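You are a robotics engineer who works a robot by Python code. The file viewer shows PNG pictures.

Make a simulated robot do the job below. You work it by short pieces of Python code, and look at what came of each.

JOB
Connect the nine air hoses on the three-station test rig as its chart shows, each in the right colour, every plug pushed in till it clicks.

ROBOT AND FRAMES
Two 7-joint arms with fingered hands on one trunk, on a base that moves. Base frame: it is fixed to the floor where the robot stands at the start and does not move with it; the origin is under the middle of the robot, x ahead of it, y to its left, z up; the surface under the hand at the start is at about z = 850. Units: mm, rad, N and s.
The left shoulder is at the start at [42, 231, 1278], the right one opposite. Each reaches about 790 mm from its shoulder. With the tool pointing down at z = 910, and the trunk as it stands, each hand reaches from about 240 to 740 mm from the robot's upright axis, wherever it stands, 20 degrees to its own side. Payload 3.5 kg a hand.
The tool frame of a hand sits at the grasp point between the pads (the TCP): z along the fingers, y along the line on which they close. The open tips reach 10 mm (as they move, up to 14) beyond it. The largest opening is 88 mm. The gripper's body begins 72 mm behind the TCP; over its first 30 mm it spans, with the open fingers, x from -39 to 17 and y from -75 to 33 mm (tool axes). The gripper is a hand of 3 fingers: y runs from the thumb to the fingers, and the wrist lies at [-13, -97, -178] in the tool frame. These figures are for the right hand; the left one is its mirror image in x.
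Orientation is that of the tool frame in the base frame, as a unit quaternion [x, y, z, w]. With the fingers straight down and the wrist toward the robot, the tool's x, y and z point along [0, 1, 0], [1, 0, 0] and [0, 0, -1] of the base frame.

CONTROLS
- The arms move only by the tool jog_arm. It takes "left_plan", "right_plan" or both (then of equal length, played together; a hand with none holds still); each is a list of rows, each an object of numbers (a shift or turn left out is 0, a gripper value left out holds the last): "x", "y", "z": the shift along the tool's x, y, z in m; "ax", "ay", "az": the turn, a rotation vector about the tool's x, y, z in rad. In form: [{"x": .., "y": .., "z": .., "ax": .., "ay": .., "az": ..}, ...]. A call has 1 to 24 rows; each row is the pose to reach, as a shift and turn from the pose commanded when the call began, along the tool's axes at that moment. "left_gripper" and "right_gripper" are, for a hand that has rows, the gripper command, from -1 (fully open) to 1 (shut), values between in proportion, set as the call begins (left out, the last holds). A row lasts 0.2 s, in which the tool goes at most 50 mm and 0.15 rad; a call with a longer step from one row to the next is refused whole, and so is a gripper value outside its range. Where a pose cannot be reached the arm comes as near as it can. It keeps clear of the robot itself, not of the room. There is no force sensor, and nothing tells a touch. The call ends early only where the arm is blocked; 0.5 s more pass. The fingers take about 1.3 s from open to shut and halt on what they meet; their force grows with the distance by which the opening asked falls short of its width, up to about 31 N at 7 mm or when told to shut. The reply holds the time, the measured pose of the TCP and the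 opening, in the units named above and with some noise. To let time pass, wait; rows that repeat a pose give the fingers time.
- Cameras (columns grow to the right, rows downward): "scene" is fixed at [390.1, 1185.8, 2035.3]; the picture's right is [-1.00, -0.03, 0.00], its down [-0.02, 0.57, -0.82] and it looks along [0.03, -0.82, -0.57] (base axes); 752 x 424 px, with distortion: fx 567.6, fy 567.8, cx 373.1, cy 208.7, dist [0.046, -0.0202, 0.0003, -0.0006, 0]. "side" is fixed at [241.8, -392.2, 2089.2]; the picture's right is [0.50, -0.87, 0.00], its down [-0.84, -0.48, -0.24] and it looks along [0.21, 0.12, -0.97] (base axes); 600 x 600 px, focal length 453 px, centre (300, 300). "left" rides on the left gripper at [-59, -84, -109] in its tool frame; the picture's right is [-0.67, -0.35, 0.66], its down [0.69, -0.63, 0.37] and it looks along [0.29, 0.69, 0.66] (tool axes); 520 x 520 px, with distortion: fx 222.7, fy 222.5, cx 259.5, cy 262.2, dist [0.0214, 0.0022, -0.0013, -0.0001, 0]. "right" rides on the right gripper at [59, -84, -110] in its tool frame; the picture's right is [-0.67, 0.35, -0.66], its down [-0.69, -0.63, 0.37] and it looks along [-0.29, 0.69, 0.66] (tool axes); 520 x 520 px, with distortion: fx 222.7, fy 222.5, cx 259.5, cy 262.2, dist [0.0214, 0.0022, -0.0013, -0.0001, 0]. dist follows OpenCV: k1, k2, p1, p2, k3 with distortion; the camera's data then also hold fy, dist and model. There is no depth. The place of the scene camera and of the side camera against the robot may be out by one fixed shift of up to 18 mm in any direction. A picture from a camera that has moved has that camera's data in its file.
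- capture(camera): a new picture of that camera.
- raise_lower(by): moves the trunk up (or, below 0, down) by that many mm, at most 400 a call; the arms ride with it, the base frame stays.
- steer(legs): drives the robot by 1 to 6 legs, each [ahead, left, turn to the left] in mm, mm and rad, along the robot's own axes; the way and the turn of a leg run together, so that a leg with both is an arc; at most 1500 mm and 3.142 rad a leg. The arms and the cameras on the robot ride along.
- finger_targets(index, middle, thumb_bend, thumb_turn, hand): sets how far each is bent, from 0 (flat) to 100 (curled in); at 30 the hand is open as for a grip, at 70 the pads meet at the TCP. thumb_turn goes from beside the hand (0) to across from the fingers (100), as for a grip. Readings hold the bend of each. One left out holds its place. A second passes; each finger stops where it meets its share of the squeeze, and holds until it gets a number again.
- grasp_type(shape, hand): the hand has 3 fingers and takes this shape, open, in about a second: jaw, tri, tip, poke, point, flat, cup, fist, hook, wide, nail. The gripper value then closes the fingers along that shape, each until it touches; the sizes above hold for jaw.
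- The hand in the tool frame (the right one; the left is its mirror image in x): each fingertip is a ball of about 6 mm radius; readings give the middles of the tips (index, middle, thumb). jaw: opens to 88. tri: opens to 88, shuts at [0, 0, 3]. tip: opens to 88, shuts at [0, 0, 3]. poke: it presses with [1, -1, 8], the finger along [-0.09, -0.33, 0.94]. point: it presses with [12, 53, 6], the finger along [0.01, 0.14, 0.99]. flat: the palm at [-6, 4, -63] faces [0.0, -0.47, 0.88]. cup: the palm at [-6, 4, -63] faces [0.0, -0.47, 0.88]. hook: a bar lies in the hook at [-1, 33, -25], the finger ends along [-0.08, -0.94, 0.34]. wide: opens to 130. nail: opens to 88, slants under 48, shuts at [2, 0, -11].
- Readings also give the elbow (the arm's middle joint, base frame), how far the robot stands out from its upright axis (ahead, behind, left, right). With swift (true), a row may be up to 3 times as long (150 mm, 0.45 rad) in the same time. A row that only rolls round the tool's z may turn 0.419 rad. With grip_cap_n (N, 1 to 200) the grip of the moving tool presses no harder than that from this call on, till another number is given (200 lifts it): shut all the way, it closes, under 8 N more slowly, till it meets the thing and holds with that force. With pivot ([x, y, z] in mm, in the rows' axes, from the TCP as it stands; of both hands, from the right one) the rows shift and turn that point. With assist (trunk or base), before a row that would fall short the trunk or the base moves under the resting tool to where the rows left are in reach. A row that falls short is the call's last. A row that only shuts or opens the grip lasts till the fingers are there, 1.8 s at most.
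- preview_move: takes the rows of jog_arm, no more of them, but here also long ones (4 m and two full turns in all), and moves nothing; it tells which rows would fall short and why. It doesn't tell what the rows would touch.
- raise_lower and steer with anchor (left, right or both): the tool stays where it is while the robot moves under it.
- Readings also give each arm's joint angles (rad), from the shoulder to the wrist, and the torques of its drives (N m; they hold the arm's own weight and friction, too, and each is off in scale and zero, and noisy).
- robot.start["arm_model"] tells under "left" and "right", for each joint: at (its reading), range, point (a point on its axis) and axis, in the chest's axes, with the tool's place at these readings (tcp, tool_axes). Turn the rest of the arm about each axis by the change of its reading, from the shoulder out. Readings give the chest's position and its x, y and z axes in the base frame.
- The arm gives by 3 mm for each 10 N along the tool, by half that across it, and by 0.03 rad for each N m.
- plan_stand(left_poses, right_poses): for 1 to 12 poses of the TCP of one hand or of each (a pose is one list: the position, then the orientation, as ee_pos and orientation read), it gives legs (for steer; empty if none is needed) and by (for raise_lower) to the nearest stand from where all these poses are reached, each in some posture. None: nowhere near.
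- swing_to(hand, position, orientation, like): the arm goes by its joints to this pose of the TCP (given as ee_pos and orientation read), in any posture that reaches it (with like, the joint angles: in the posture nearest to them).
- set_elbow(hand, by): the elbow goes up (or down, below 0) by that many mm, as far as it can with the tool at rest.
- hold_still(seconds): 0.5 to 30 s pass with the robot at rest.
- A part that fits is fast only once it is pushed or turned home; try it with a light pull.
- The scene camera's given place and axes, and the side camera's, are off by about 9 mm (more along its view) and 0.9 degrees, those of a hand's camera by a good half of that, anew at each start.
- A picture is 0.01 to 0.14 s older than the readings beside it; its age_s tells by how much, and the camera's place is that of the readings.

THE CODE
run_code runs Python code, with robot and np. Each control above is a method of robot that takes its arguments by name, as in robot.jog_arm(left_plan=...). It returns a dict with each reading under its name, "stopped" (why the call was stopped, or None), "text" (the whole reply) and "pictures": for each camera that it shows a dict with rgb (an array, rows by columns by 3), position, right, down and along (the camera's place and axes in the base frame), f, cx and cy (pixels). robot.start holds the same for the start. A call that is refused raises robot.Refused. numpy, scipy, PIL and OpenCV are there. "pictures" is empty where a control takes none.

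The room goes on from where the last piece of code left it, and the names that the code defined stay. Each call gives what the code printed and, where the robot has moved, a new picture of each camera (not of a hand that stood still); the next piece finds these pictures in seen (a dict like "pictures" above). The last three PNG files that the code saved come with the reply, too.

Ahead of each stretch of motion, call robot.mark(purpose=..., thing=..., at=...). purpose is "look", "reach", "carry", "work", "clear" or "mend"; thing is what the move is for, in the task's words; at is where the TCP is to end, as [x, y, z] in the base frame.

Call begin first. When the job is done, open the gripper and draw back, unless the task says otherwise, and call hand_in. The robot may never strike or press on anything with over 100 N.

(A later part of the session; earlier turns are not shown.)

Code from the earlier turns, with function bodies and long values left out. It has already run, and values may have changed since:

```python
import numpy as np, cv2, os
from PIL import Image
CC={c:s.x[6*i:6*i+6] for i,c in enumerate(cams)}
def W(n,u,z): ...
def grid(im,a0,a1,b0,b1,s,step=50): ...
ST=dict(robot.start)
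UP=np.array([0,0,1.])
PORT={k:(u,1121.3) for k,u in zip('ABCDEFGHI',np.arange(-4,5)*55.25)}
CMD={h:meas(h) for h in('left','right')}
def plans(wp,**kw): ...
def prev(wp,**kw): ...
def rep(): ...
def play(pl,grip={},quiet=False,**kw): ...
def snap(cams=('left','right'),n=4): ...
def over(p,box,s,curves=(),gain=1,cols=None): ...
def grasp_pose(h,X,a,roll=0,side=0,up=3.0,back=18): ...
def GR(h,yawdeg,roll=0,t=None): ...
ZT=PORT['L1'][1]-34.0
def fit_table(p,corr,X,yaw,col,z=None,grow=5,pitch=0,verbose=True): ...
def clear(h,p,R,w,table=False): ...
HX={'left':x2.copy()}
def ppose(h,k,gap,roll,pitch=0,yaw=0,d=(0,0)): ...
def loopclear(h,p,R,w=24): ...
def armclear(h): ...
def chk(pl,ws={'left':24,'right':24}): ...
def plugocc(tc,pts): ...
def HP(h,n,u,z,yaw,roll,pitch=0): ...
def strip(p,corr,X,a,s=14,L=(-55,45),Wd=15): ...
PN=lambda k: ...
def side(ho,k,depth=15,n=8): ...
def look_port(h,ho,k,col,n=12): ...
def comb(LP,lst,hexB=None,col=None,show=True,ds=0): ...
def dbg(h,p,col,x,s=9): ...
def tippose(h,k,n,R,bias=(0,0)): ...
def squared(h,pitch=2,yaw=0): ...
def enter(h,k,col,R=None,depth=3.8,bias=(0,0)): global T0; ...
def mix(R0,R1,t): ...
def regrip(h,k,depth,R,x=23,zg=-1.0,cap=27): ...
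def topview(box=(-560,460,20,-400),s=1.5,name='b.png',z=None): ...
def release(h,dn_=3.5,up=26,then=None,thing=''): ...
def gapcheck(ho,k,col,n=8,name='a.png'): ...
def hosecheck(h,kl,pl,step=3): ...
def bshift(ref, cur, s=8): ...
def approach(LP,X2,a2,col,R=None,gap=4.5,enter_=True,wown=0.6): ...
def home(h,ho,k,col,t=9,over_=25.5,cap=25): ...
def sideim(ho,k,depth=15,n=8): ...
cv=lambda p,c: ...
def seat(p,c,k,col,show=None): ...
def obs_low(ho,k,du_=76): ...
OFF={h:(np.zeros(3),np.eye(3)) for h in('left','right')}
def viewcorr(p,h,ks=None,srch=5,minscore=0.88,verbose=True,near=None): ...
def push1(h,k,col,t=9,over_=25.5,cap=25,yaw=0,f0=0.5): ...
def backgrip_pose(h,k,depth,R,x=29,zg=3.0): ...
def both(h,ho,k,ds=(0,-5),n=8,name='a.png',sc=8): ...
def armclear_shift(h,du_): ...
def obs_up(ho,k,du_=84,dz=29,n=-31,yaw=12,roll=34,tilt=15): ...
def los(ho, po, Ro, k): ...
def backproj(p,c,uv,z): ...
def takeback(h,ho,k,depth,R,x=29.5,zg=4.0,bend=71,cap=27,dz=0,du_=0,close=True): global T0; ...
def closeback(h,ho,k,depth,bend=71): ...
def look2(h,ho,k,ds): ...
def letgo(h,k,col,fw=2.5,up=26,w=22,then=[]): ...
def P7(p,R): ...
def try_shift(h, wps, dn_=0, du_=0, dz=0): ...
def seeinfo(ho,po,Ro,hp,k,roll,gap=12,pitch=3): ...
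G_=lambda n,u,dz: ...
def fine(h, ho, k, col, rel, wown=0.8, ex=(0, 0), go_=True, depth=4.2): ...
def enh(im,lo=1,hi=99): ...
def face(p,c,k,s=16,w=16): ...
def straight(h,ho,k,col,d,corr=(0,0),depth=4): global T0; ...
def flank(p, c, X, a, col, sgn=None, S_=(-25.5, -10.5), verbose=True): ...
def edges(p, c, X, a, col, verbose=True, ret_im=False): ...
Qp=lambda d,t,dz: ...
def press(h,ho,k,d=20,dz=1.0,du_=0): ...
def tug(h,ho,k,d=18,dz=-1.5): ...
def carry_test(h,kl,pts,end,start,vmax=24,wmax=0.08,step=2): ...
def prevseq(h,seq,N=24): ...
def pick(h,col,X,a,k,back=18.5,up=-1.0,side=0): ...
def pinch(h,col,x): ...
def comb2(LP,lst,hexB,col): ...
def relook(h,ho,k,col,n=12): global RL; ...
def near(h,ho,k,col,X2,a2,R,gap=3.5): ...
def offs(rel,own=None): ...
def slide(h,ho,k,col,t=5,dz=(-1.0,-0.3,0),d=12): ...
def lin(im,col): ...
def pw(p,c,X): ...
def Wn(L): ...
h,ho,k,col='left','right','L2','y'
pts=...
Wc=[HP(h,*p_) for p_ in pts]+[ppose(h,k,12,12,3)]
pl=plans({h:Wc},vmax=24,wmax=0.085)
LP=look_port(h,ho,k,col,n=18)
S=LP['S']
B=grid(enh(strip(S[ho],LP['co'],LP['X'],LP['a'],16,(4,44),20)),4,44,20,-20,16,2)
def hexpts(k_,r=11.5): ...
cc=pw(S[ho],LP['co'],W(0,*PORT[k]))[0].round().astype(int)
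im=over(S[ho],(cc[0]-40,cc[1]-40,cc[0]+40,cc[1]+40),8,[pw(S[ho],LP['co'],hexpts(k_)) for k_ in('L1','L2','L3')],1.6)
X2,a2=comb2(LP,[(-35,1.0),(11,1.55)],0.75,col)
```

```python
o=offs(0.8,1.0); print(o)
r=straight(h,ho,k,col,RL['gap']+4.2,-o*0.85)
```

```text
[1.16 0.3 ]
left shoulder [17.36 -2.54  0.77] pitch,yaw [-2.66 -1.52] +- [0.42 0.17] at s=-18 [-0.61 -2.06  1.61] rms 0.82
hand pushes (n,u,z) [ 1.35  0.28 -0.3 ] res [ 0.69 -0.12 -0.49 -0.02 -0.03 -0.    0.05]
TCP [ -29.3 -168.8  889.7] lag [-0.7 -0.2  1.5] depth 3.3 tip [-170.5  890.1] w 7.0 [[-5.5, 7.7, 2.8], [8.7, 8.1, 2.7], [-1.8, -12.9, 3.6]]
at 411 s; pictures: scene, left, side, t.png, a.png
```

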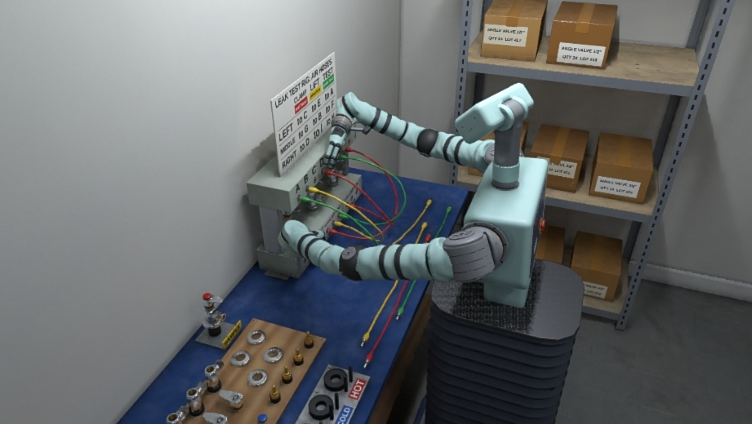

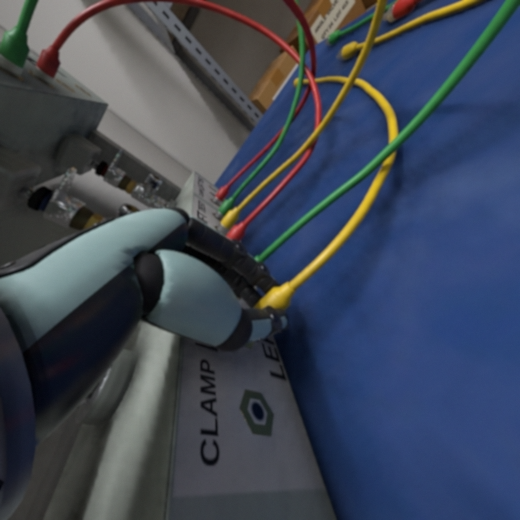

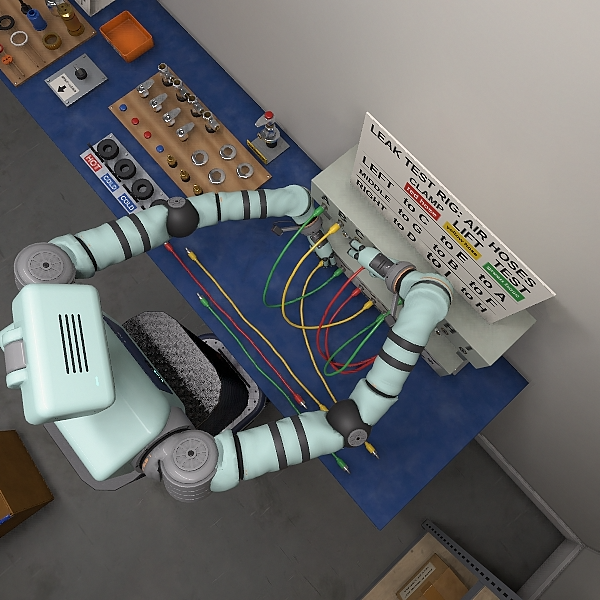

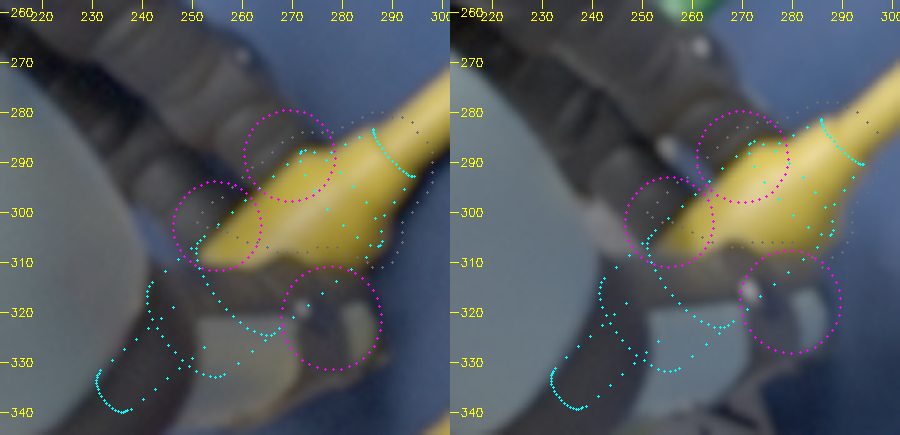

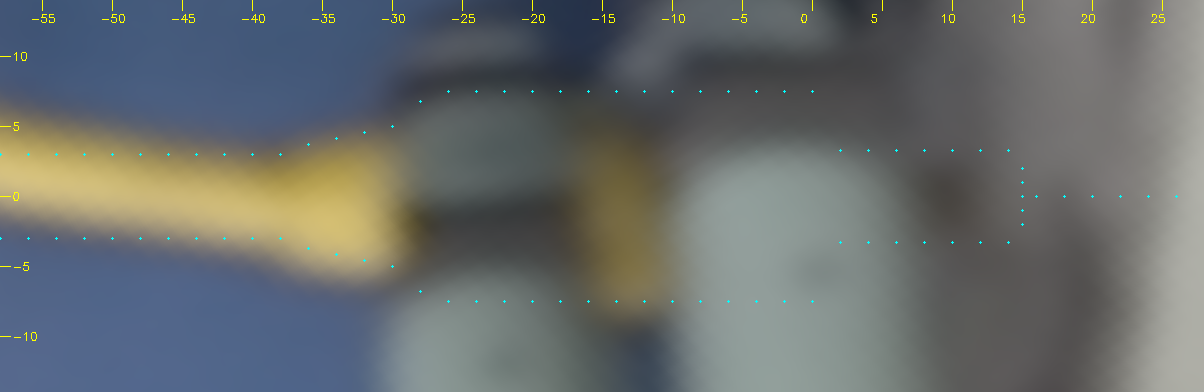

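```python
d_=slide(h,ho,k,col,t=5,dz=(-1.3,-0.8,-0.5)); print(d_); q,co=side(ho,k,9)
```

```text
[(6.5, 'base', 'f'), (20.3, 'plugL3', 'f'), (22.4, 'beam', 'w')] [1.7 0.1 0.5]
left shoulder [16.81 -2.85  3.32] pitch,yaw [ 4.87 -2.24] +- [0.42 0.17] at s=-18 [-1.11 -2.15  1.8 ] rms 0.86
hand pushes (n,u,z) [ 3.34 -1.41  2.32] res [ 0.39 -0.76  0.5  -0.03 -0.14 -0.09 -0.06]
TCP [ -23.3 -167.2  889.5] lag [-2.2  1.2  0. ] depth 8.9 tip [-169.1  888.1] w 7.3 [[-4.9, 7.4, 4.5], [9.5, 8.2, 4.1], [-1.1, -12.9, 2.7]]
8.911378951065231
at 413 s; pictures: scene, left, side, t.png, a.png
```

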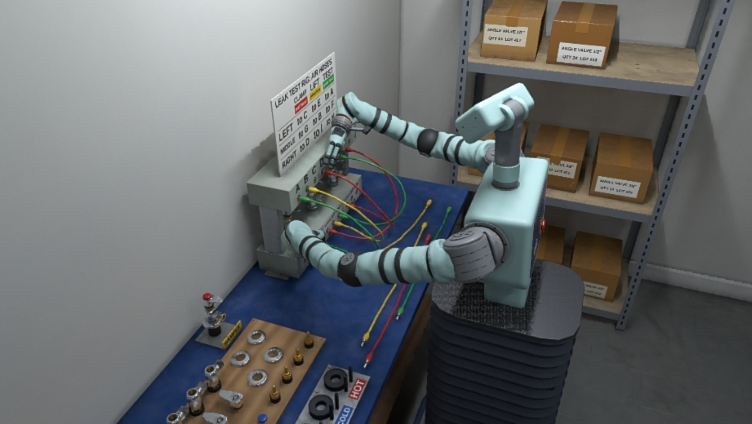

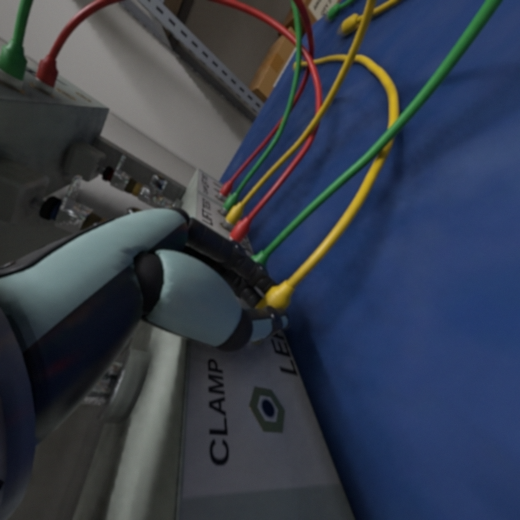

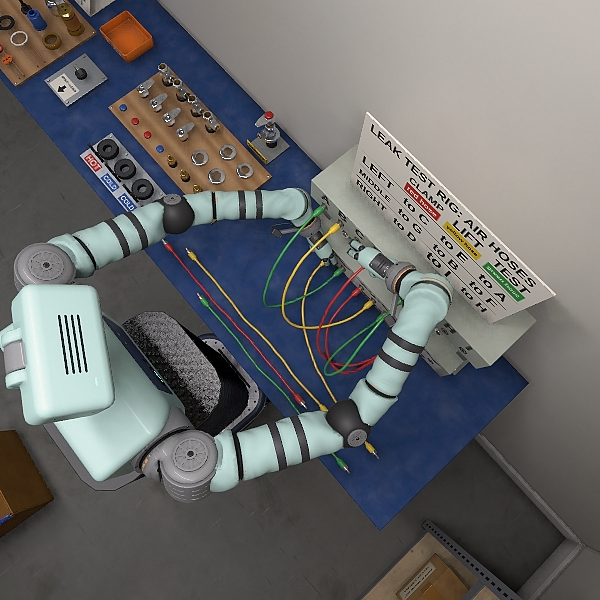

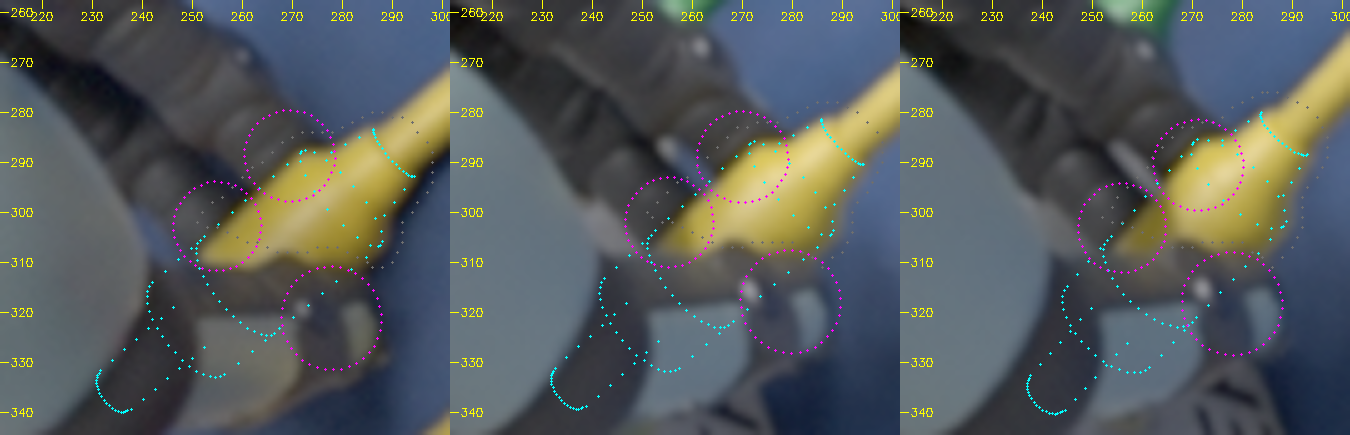

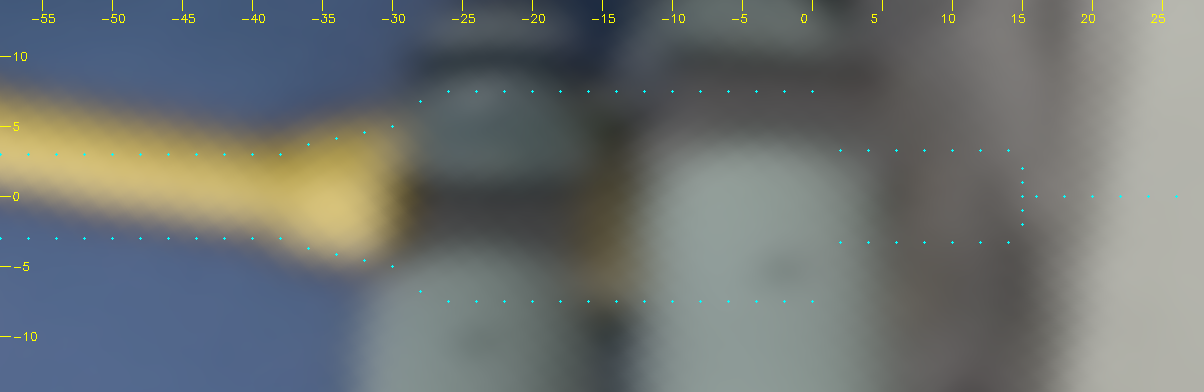

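```python
takeback(h,ho,k,min(d_,9.3),GR(h,0,12,10),dz=0.0,x=30)
```

```text
shift [-15.6  -1.9  -1.3] turn 4.2 [(10.1, 'base', 'f'), (16.6, 'plugL3', 'f'), (33.8, 'beam', 'w')]
open at [ -38.7 -171.1  886.9] wanted [ -36.6 -170.4  888.1]
hand pushes (n,u,z) [ 8.45  0.18 -0.96] res [-0.03 -0.29  0.4   0.73 -0.22 -0.08 -0.12]
[[-1.6, 7.4, 4.4], [8.4, 15.7, 3.1], [1.5, -7.1, 3.3]] [67.0, 62.0, 70.0, 100.0] 415.7
TCP [ -41.3 -171.   887.3] lag [-4.7 -0.7 -0.8] pinch [ -40.7 -170.1  883.6] port [-170.   886.3]
at 416 s; pictures: scene, left, side, b.png, a.png
```

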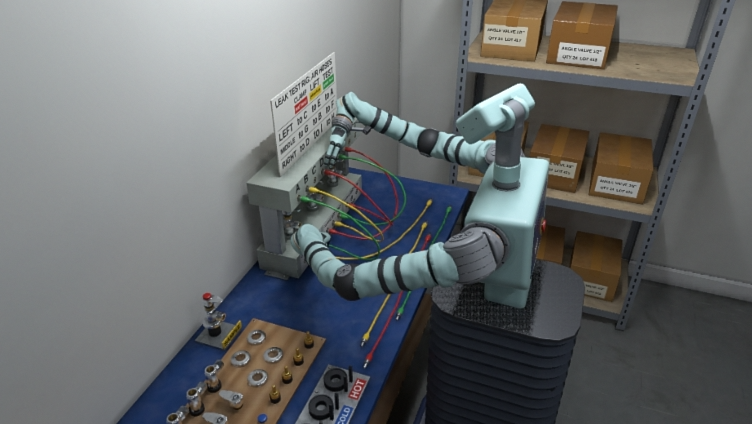

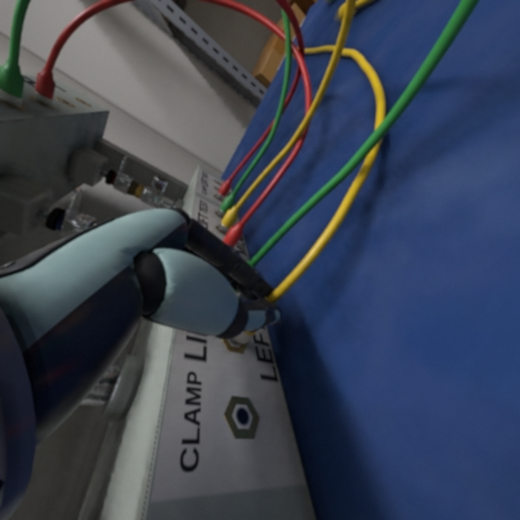

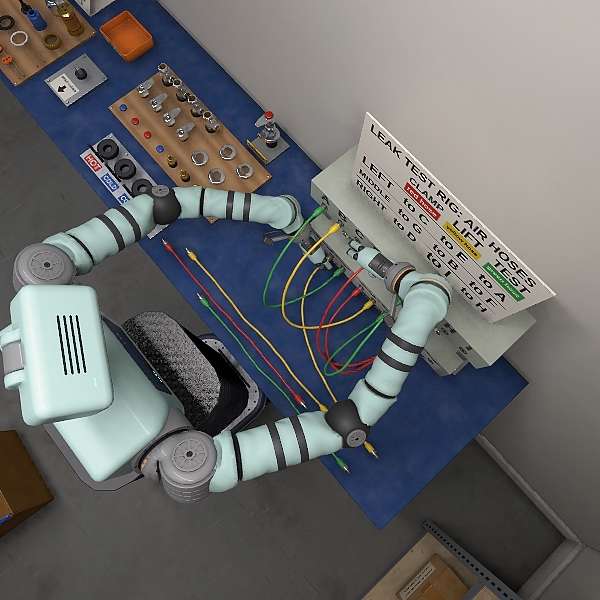

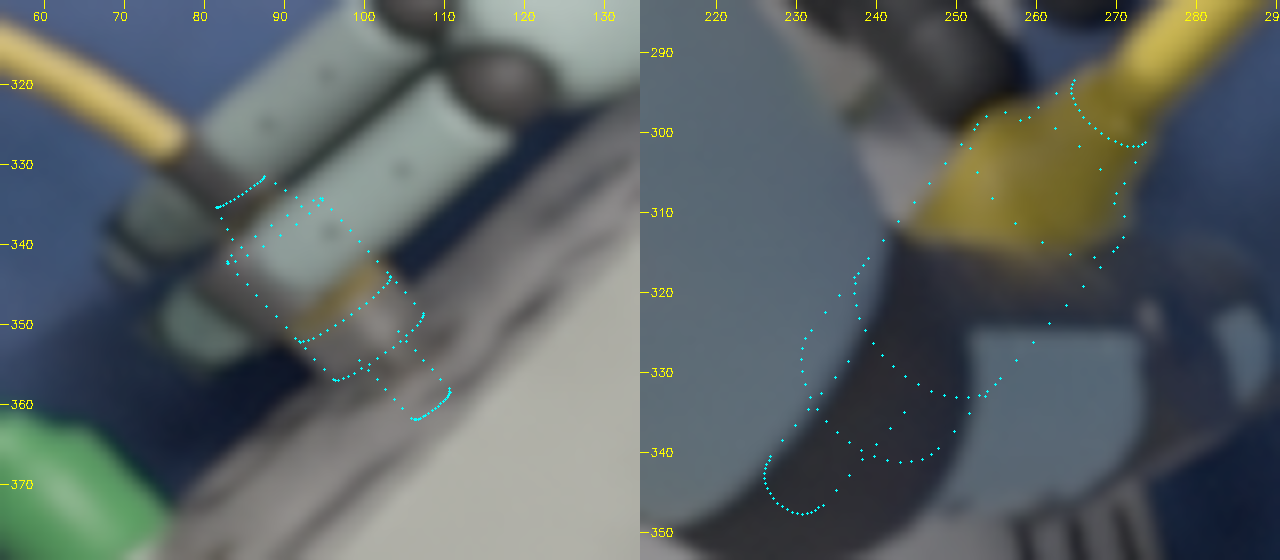

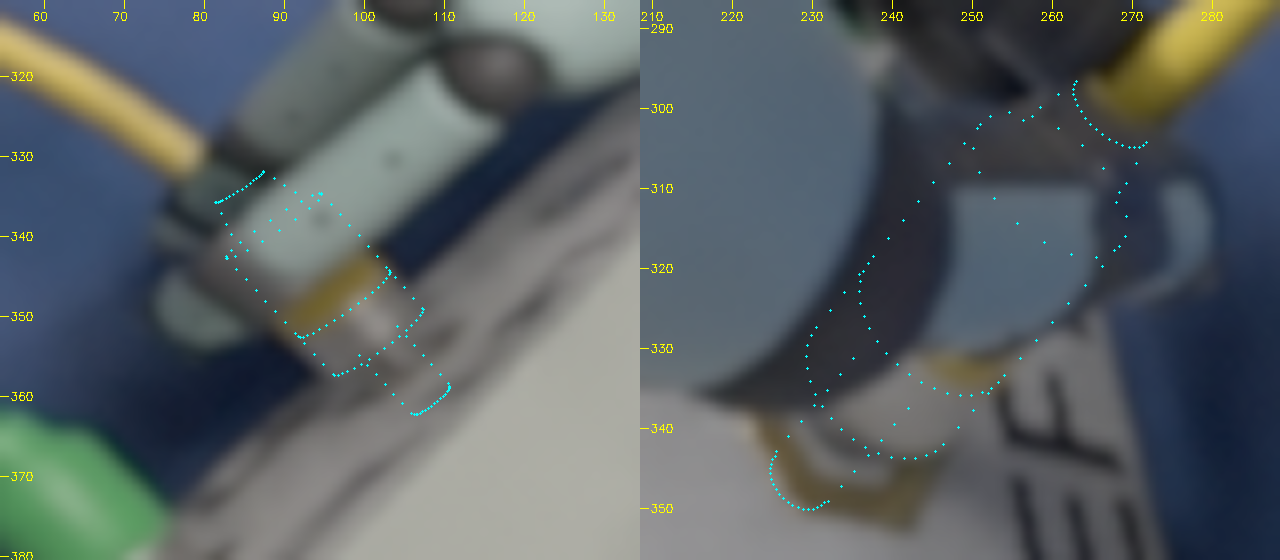

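```python
S,C=press(h,ho,k,d=19.5,dz=1.3,du_=0.2)
```

```text
hand pushes (n,u,z) [16.83  1.52  0.19] res [ 0.84 -0.99  0.55  0.75 -0.32 -0.22 -0.43]
[[-9.2, 7.7, 3.2], [8.4, 15.7, 3.1], [-4.9, -9.0, 3.0]] [68.0, 61.0, 68.0, 100.0] 417.5
TCP [ -25.1 -171.3  889.4] lag [-8.  -1.1 -0.1] pinch [ -31.5 -171.   885.1] port [-170.   886.3]
at 417 s; pictures: scene, left, side, a.png
```

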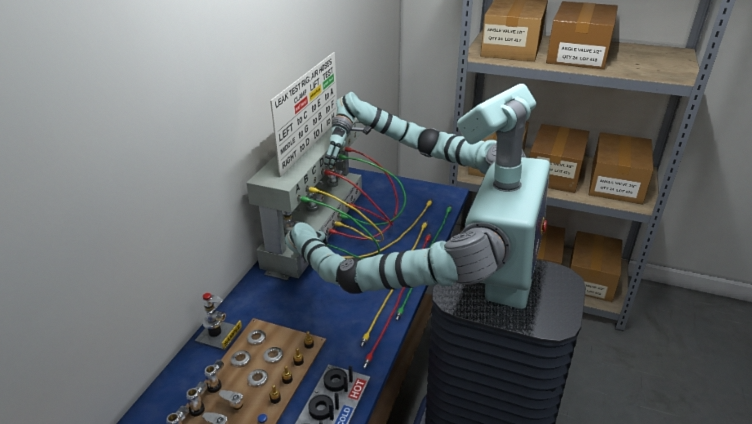

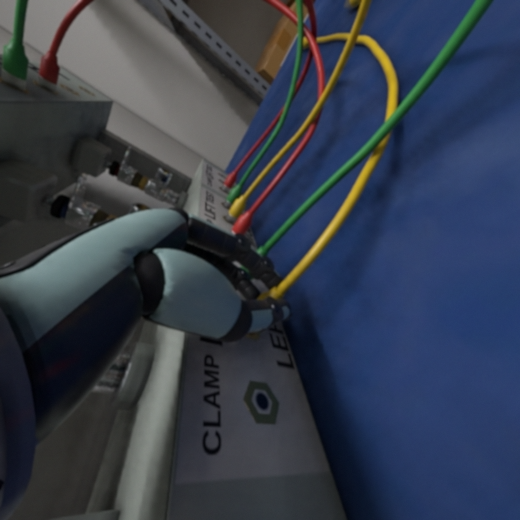

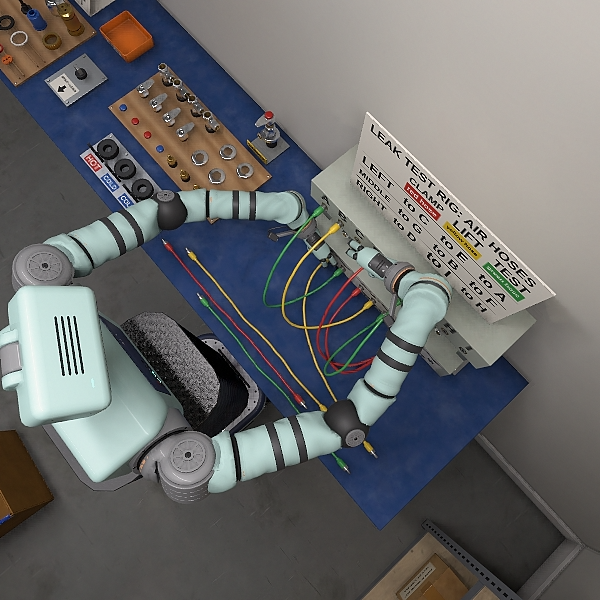

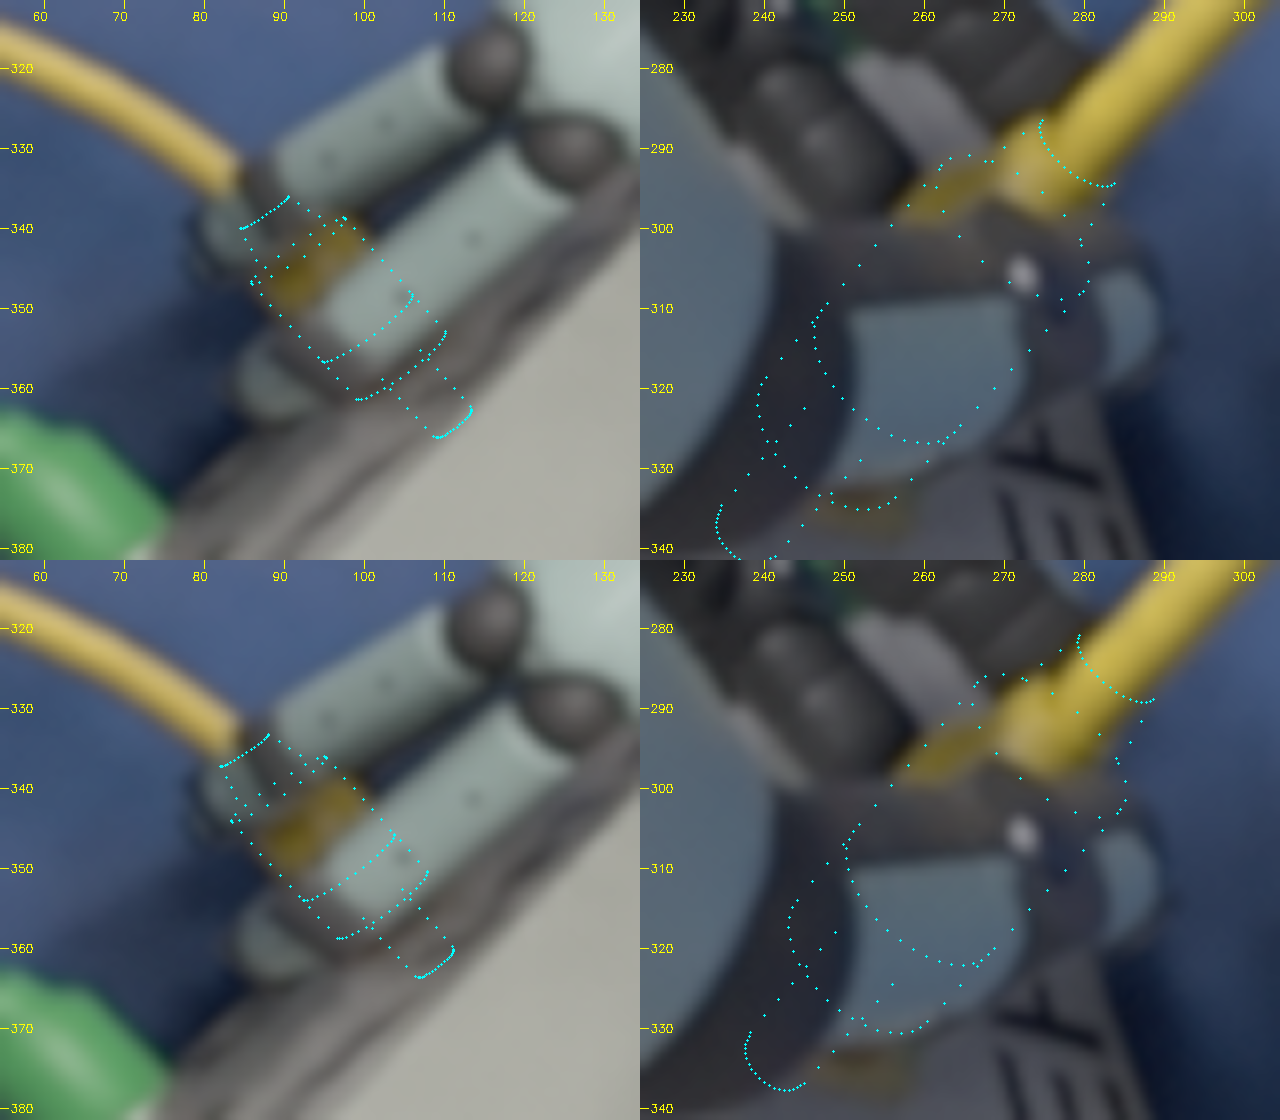

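```python
S,C=tug(h,ho,k,d=18,dz=-1.0)
```

```text
hand pushes (n,u,z) [-8.98 -0.08  0.81] res [-0.01  1.02 -0.83 -0.09  0.16  0.17  0.21]
[[-5.1, 5.4, 2.9], [10.3, 11.0, 3.3], [-0.5, -8.0, 2.3]] [70.0, 66.0, 68.0, 100.0] 418.8
TCP [ -34.2 -170.5  888. ] lag [ 0.9 -0.4 -0.4] pinch [ -36.5 -171.2  884.7] port [-170.   886.3]
at 419 s; pictures: scene, left, side, a.png
```

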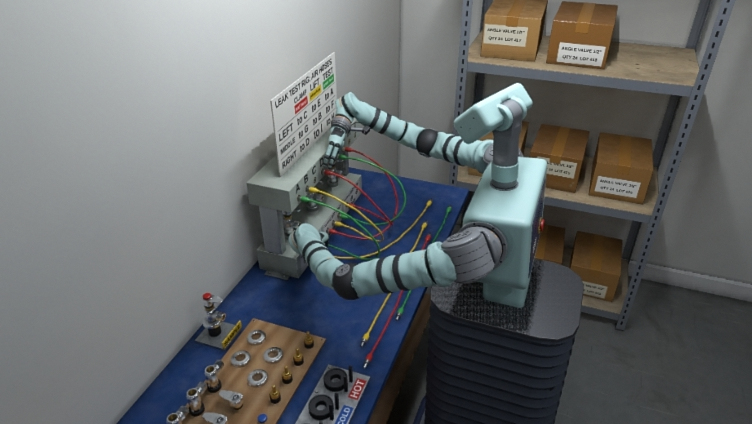

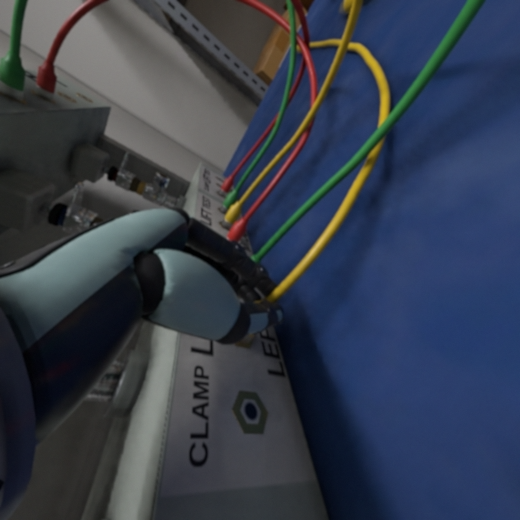

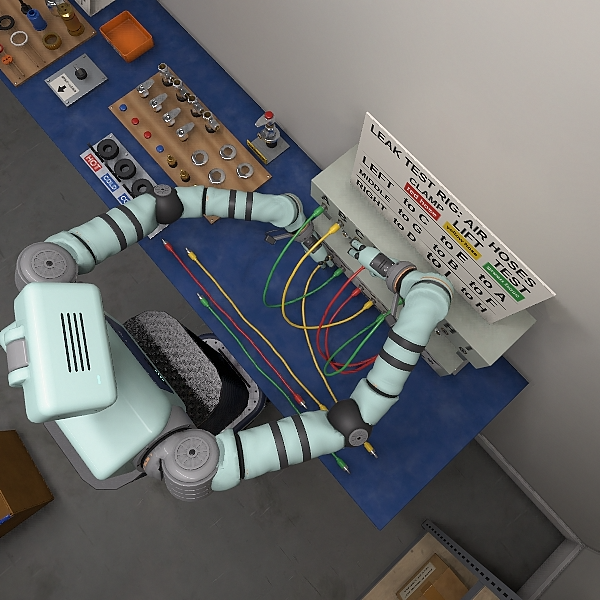

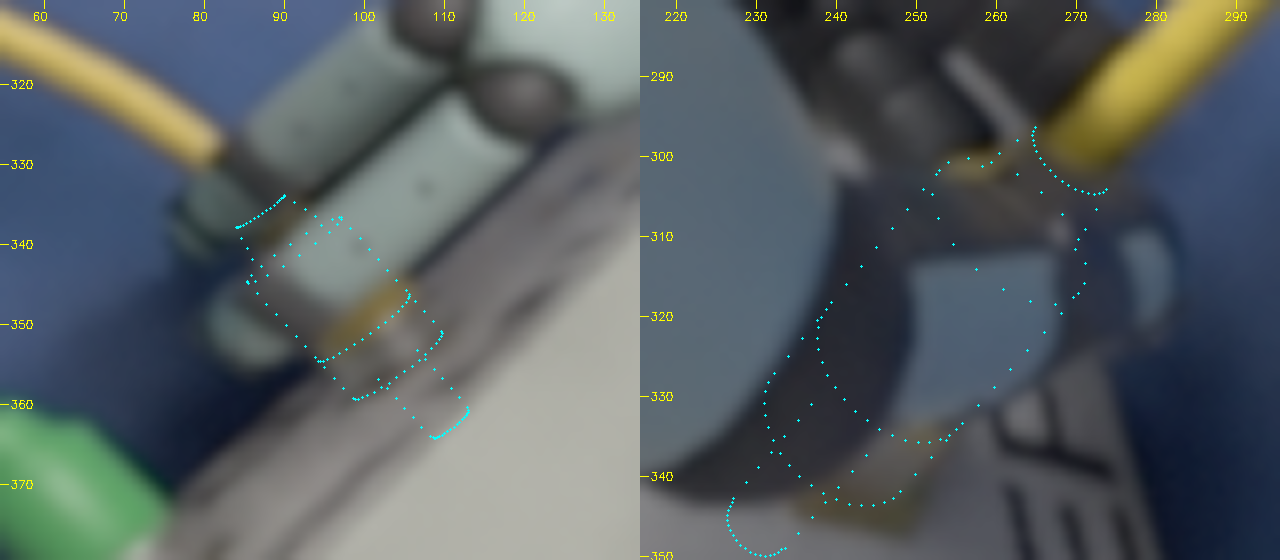

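```python
letgo(h,k,col,w=22)
q,co=gapcheck(ho,k,col); seat(q,co,k,col)
q2=snap((h,),6)[h]; c2,_=viewcorr(q2,h,near=k,verbose=False); seat(q2,c2,k,col)
P=topview(); rep()
```

```text
L2 right shoulder n 0.83 lat [-1.3  1.2] [ 4.5 -2.5] dist 411.0 behind 13.0 rms 1.71
L2 left shoulder n -24.1 lat [-1.5 -3.3] [-5.  -1.9] dist 186.0 behind 38.0 rms 1.46
left nuz [ -41.7 -175.2  914.2] err [-1.3  1.1  1.6] rot(mrad) [ 0. -4. -2.] w 23.2 q [1.187, 0.473, -1.1, 1.11, 2.054, -0.906, -0.836] elbow [-276. -498. 1110.]
right nuz [ -37.4  -69.5 1162.3] err [-2.4  0.5 -1.7] rot(mrad) [-4.  2. -1.] w 23.0 q [1.222, 0.744, -0.421, 1.168, 2.506, -1.791, -0.658] elbow [-290.  163. 1169.]
clock 420.7 chest [-608.6 -207.1 1213. ]
at 421 s; pictures: scene, left, side, a.png, b.png
```

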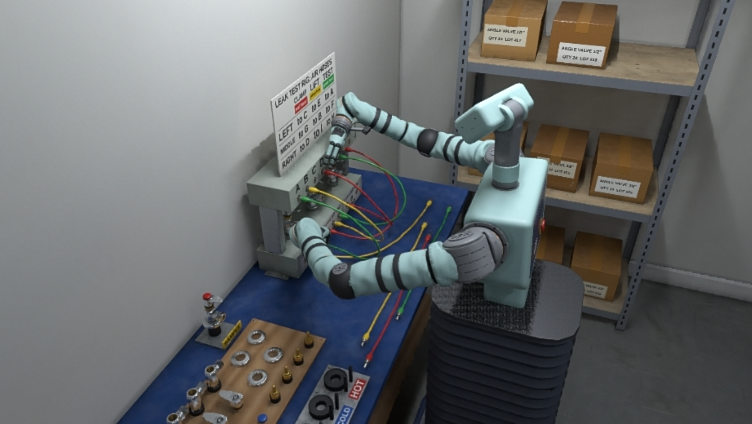

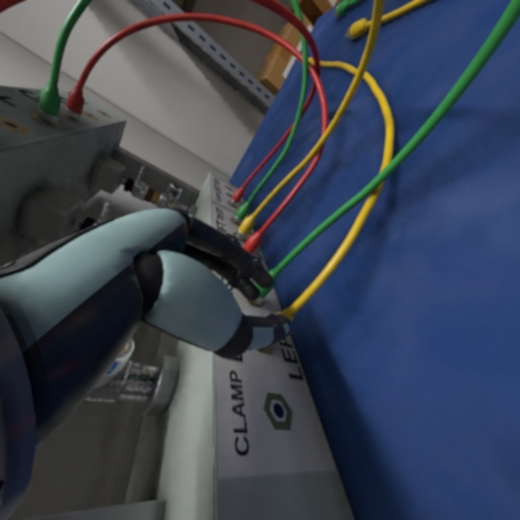

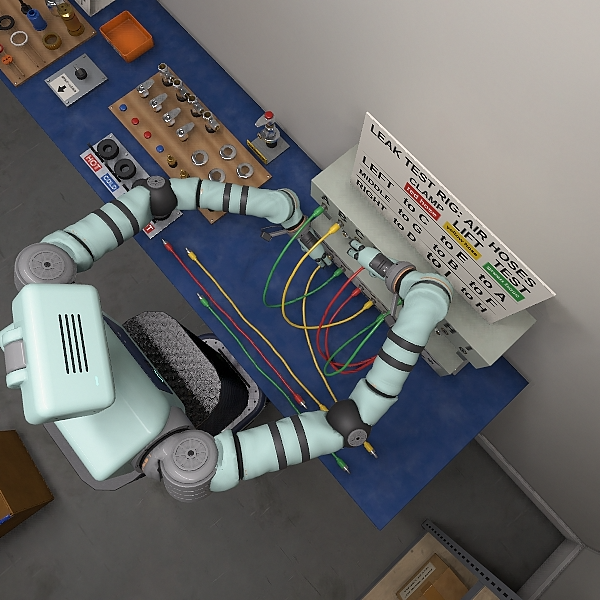

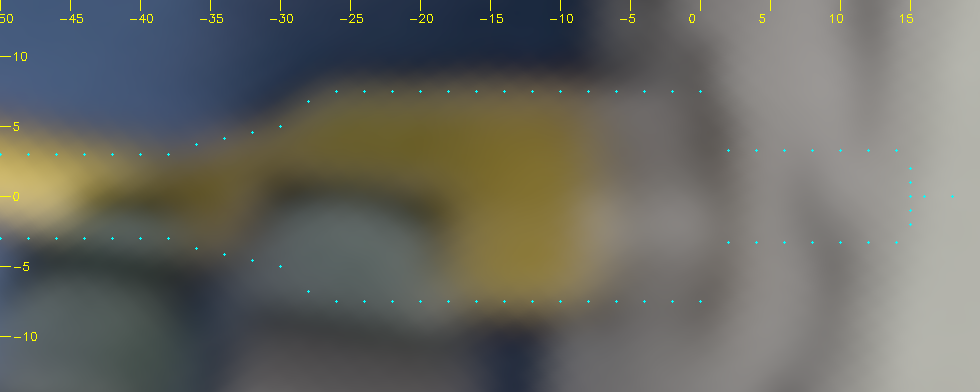

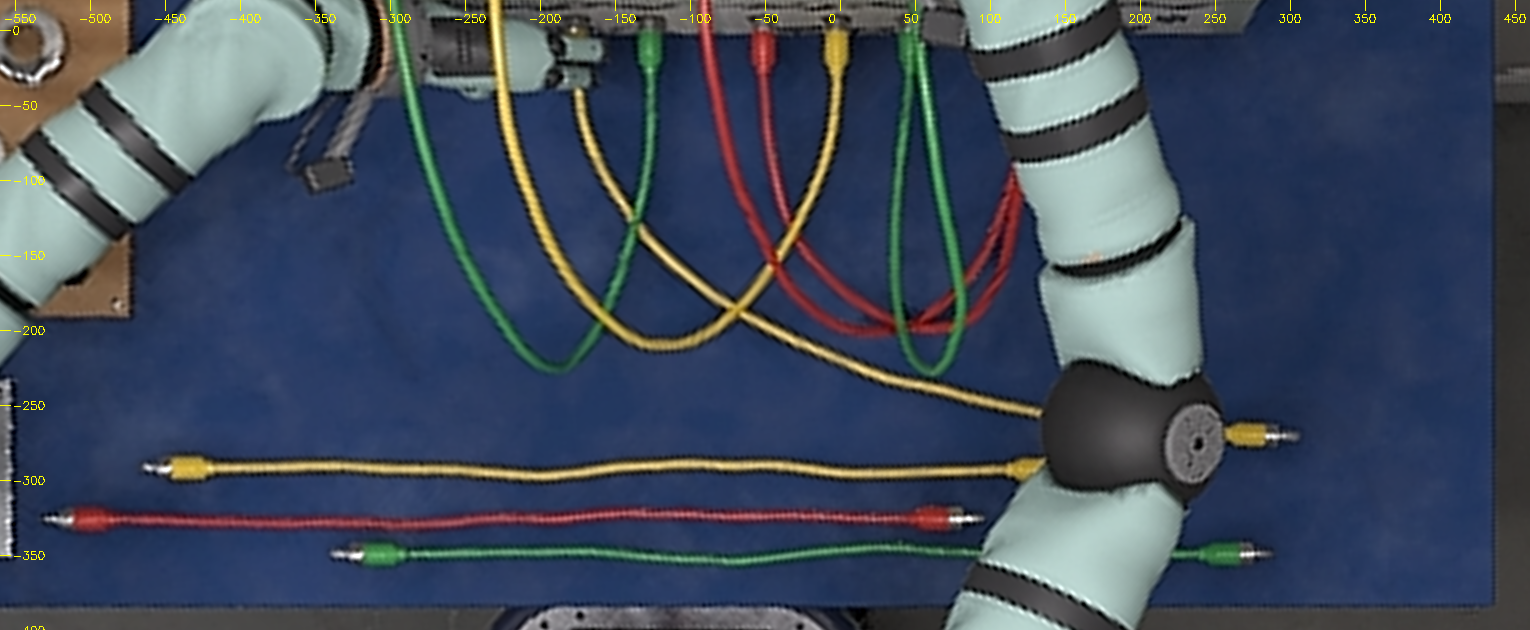

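```python
h,ho,k,col='right','left','E','y'
HX[h]=np.array([-19,-1.5,1.2,-0.02,-0.035])
print('now',seeinfo(ho,*CMD[ho],h,k,-6))
res=[]
import itertools,time
t0=time.time()
for n_,u_,z_,yaw,roll,tilt in itertools.product((-45,-70,-100),(-200,-250,-300),(930,970,1010,1050),(-12,5),(25,45),(10,)):
    po,Ro=W(n_,u_,z_),GR(ho,yaw,roll,tilt)
    if loopclear(ho,po,Ro)[0][0]<18 or clear(ho,po,Ro,24,True)[0][0]<18: continue
    s=seeinfo(ho,po,Ro,h,k,-6)
    if s['px'].min()<50 or s['px'].max()>470: continue
    res.append(((n_,u_,z_,yaw,roll,tilt),s))
print(len(res),time.time()-t0)
res=[r for r in res if r[1]['occ'][:3].min()>1 and r[1]['los'][0]>3]
for r in sorted(res,key=lambda r:r[1]['d']/r[1]['sin'])[:16]: print(r)
```

```text
now {'cam': array([-114., -274.,  988.]), 'd': 321, 'px': array([ 23., 112.]), 'occ': array([19.5, 13.3,  8.8,  4.3,  4.5, 15.6]), 'sin': 0.54, 'clr': (15.7, 'plugL2', 't'), 'loop': (36, 'L3A', 'f'), 'los': (16.7, 'D')}
120 4.885843992233276
((-45, -200, 970, 5, 25, 10), {'cam': array([-128., -306., 1021.]), 'd': 342, 'px': array([160., 156.]), 'occ': array([13.1, 12.6,  8.2,  3.8,  4.4, 15.6]), 'sin': 0.65, 'clr': (48.8, 'base', 't'), 'loop': (58, 'L3A', 'p'), 'los': (9.8, 'D')})
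((-70, -200, 970, 5, 25, 10), {'cam': array([-153., -306., 1021.]), 'd': 351, 'px': array([153., 173.]), 'occ': array([ 6.5,  9.8,  7. ,  2.7,  5.2, 16.2]), 'sin': 0.65, 'clr': (63.9, 'plugA', 'p'), 'loop': (50, 'L3A', 'p'), 'los': (9.8, 'D')})
((-45, -200, 1010, 5, 45, 10), {'cam': array([-129., -317., 1020.]), 'd': 352, 'px': array([239., 201.]), 'occ': array([12.3, 12.7,  8.3,  3.9,  4.4, 15.6]), 'sin': 0.65, 'clr': (29.6, 'plugA', 'p'), 'loop': (32, 'L3A', 'p'), 'los': (9.5, 'D')})
((-70, -200, 1010, 5, 45, 10), {'cam': array([-154., -317., 1020.]), 'd': 361, 'px': array([231., 214.]), 'occ': array([ 4. ,  8.3,  7.1,  2.8,  5.1, 16.2]), 'sin': 0.65, 'clr': (43.2, 'plugA', 'p'), 'loop': (25, 'L3A', 'p'), 'los': (9.5, 'D')})
((-45, -250, 970, 5, 25, 10), {'cam': array([-128., -356., 1021.]), 'd': 387, 'px': array([174., 151.]), 'occ': array([16.6, 13.3,  8.8,  4.2,  4.1, 15.2]), 'sin': 0.68, 'clr': (48.8, 'base', 't'), 'loop': (71, 'L3A', 'p'), 'los': (7.5, 'D')})
((-70, -250, 970, 5, 25, 10), {'cam': array([-153., -356., 1021.]), 'd': 395, 'px': array([169., 166.]), 'occ': array([10. , 12.1,  7.7,  3.3,  4.7, 15.9]), 'sin': 0.68, 'clr': (69.1, 'base', 'f'), 'loop': (64, 'L3A', 'p'), 'los': (7.5, 'D')})
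((-45, -250, 1010, 5, 45, 10), {'cam': array([-129., -367., 1020.]), 'd': 398, 'px': array([251., 198.]), 'occ': array([18.2, 13.4,  8.8,  4.3,  4. , 15.2]), 'sin': 0.68, 'clr': (43.5, 'beam', 'p'), 'loop': (61, 'L3A', 'f'), 'los': (7.4, 'D')})
((-70, -250, 1010, 5, 45, 10), {'cam': array([-154., -367., 1020.]), 'd': 406, 'px': array([244., 210.]), 'occ': array([10.4, 12.2,  7.8,  3.4,  4.7, 15.8]), 'sin': 0.68, 'clr': (65.6, 'plugA', 'f'), 'loop': (56, 'L3A', 'f'), 'los': (7.4, 'D')})
((-100, -250, 970, 5, 25, 10), {'cam': array([-183., -356., 1021.]), 'd': 407, 'px': array([162., 183.]), 'occ': array([ 2.7,  5.8,  6.4,  2.1,  5.5, 16.5]), 'sin': 0.68, 'clr': (90.3, 'plugA', 'p'), 'loop': (54, 'L3A', 'p'), 'los': (7.5, 'D')})
((-100, -250, 1010, 5, 45, 10), {'cam': array([-184., -367., 1020.]), 'd': 417, 'px': array([236., 223.]), 'occ': array([ 1.4,  5.2,  6.5,  2.2,  5.4, 16.5]), 'sin': 0.68, 'clr': (82.7, 'plugA', 'f'), 'loop': (48, 'L3A', 'f'), 'los': (7.4, 'D')})
((-45, -300, 970, 5, 25, 10), {'cam': array([-128., -406., 1021.]), 'd': 434, 'px': array([186., 148.]), 'occ': array([20. , 13.8,  9.2,  4.6,  3.8, 14.8]), 'sin': 0.7, 'clr': (53.1, 'base', 'f'), 'loop': (102, 'L3A', 'p'), 'los': (5.8, 'D')})
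((-45, -300, 1010, 5, 45, 10), {'cam': array([-129., -417., 1020.]), 'd': 444, 'px': array([261., 195.]), 'occ': array([22.9, 13.9,  9.3,  4.7,  3.8, 14.8]), 'sin': 0.71, 'clr': (62.6, 'beam', 'f'), 'loop': (95, 'L3A', 'f'), 'los': (5.7, 'D')})
((-45, -200, 930, -12, 25, 10), {'cam': array([ -93., -325.,  981.]), 'd': 363, 'px': array([110., 180.]), 'occ': array([ 5.2,  7.9,  9. ,  5.6,  3.5, 14.8]), 'sin': 0.58, 'clr': (33.9, 'base', 'f'), 'loop': (69, 'L3A', 'f'), 'los': (14.4, 'D')})
((-70, -300, 970, 5, 25, 10), {'cam': array([-153., -406., 1021.]), 'd': 441, 'px': array([180., 161.]), 'occ': array([14. , 12.8,  8.3,  3.7,  4.4, 15.5]), 'sin': 0.7, 'clr': (70.4, 'base', 'f'), 'loop': (98, 'L3A', 'p'), 'los': (5.9, 'D')})
((-70, -300, 1010, 5, 45, 10), {'cam': array([-154., -417., 1020.]), 'd': 451, 'px': array([254., 206.]), 'occ': array([15.8, 12.9,  8.4,  3.8,  4.4, 15.4]), 'sin': 0.71, 'clr': (78.9, 'beam', 'f'), 'loop': (91, 'L3A', 'f'), 'los': (5.7, 'D')})
((-45, -200, 930, 5, 25, 10), {'cam': array([-128., -306.,  981.]), 'd': 356, 'px': array([129., 137.]), 'occ': array([18.6, 13.1,  8.6,  4. ,  4.7, 15.8]), 'sin': 0.56, 'clr': (28.9, 'base', 'f'), 'loop': (68, 'L3A', 'f'), 'los': (15.6, 'D')})
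at 421 s; pictures: none, as the robot has not moved
```

```python
po,Ro=W(-47,-207,995),GR(ho,2,30,10); print(seeinfo(ho,po,Ro,h,k,-6))
S=snap(('side',),8); f=fit_table(S['side'],CC['side'],W(-272,290,ZT+7.5),np.radians(-91),'y'); Image.fromarray(f[2]).save('a.png')
X,a=f[0],f[1]
for hh in('left','right'): OFF[hh]=(np.zeros(3),np.eye(3))
gp,gR=grasp_pose(h,X,a,roll=2,side=0,up=-0.8,back=18.5)
wr=[(W(-75,20,1180),GR(h,-2,18,12)),(W(-165,150,1135),GR(h,-32,12,8)),(W(-245,240,1005),GR(h,-70,6,3)),(W(-270,268,925),GR(h,-88,3,0)),(gp+30*UP,gR)]
wl=[(W(-44,-190,955),GR(ho,1,20,10)),(po,Ro)]
pl=plans({h:wr,ho:wl},vmax=42,wmax=0.125); chk(pl); r=prev({h:wr,ho:wl},vmax=42,wmax=0.125)
pts=[(-264,282,885,-86,2,3),(-238,225,990,-64,2,16),(-205,140,1095,-40,-2,24),(-160,65,1152,-20,-5,24),(-105,15,1150,-5,-6,14),(-52,2,1127,0,-6,6)]
W_=carry_test(h,'L2',pts,ppose(h,k,12,-6,4),(gp,gR),vmax=27,wmax=0.09)
prevseq(h,wr+[(gp,gR)]+W_)
```

```text
{'cam': array([-124., -321., 1036.]), 'd': 350, 'px': array([190., 182.]), 'occ': array([ 7.2, 11.2,  8.4,  3.9,  4.2, 15.2]), 'sin': 0.69, 'clr': (35.2, 'plugA', 'p'), 'loop': (37, 'L3A', 'p'), 'los': (6.8, 'D')}
plug [-270.69  292.99] yaw deg -93.2 rms 2.87
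right least clearance ((27.9, 'plugD', 't'), 0) of 17
left least clearance ((18.4, 'plugL2', 't'), 0) of 17
hand gap 189.3
right loops ((34, 'R1D', 't'), 0)
left loops ((37, 'L3A', 'p'), 16)
17 every row is in reach
left fingertips at the last pose, as now bent (base frame): [[605.0, -236.0, 1001.0], [618.0, -239.0, 1003.0], [618.0, -208.0, 986.0]]
right fingertips at the last pose, as now bent (base frame): [[265.0, -605.0, 886.0], [260.0, -618.0, 886.0], [231.0, -596.0, 886.0]]
24 clear ((21.0, 'plugD', 'f'), 23) loops ((27, 'R1D', 'f'), 23)
[-270  291  864] apex -268 Rend 648 M3F:63@0.3 M2B:46@0.3 M1G:61@0.3 R1D:73@0.3 L3A:10@0.2
[-261  276  897] apex -273 Rend 279 M3F:69@0.3 M2B:52@0.3 M1G:71@0.3 R1D:80@0.4 L3A:12@0.2
[-251  255  939] apex -279 Rend 208 M3F:68@0.4 M2B:56@0.3 M1G:76@0.3 R1D:80@0.4 L3A:14@0.2
[-240  230  983] apex -284 Rend 173 M3F:60@0.4 M2B:59@0.3 M1G:74@0.4 R1D:77@0.4 L3A:17@0.2
[-228  199 1027] apex -287 Rend 153 M3F:50@0.4 M2B:57@0.3 M1G:65@0.5 R1D:72@0.4 L3A:17@0.2
[-216  164 1070] apex -290 Rend 144 M3F:43@0.5 M2B:51@0.4 M1G:61@0.6 R1D:70@0.5 L3A:14@0.2
[-199  127 1108] apex -289 Rend 135 M3F:44@0.6 M2B:43@0.4 M1G:60@0.7 R1D:68@0.5 L3A:10@0.2
[-177   88 1142] apex -283 Rend 129 M3F:54@0.6 M2B:35@0.4 M1G:79@0.7 R1D:66@0.5 L3A:5@0.2
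[-149   52 1152] apex -276 Rend 132 M3F:52@0.8 M2B:34@0.4 M1G:93@0.8 R1D:62@0.5 L3A:6@0.2
[-122   24 1151] apex -269 Rend 126 M3F:55@0.8 M2B:31@0.4 M1G:105@0.8 R1D:57@0.6 L3A:5@0.3
[ -80    8 1140] apex -254 Rend 126 M3F:54@0.9 M2B:24@0.4 M1G:100@0.4 R1D:40@0.6 L3A:4@0.2
[ -36    0 1123] apex -238 Rend 137 M3F:55@0.9 M2B:15@0.4 M1G:91@0.4 R1D:17@0.6 L3A:4@0.2
[ -27    0 1121] apex -235 Rend 139 M3F:55@0.9 M2B:13@0.4 M1G:89@0.3 R1D:13@0.6 L3A:4@0.2
every row is in reach
at 421 s; pictures: scene, side, a.png
```

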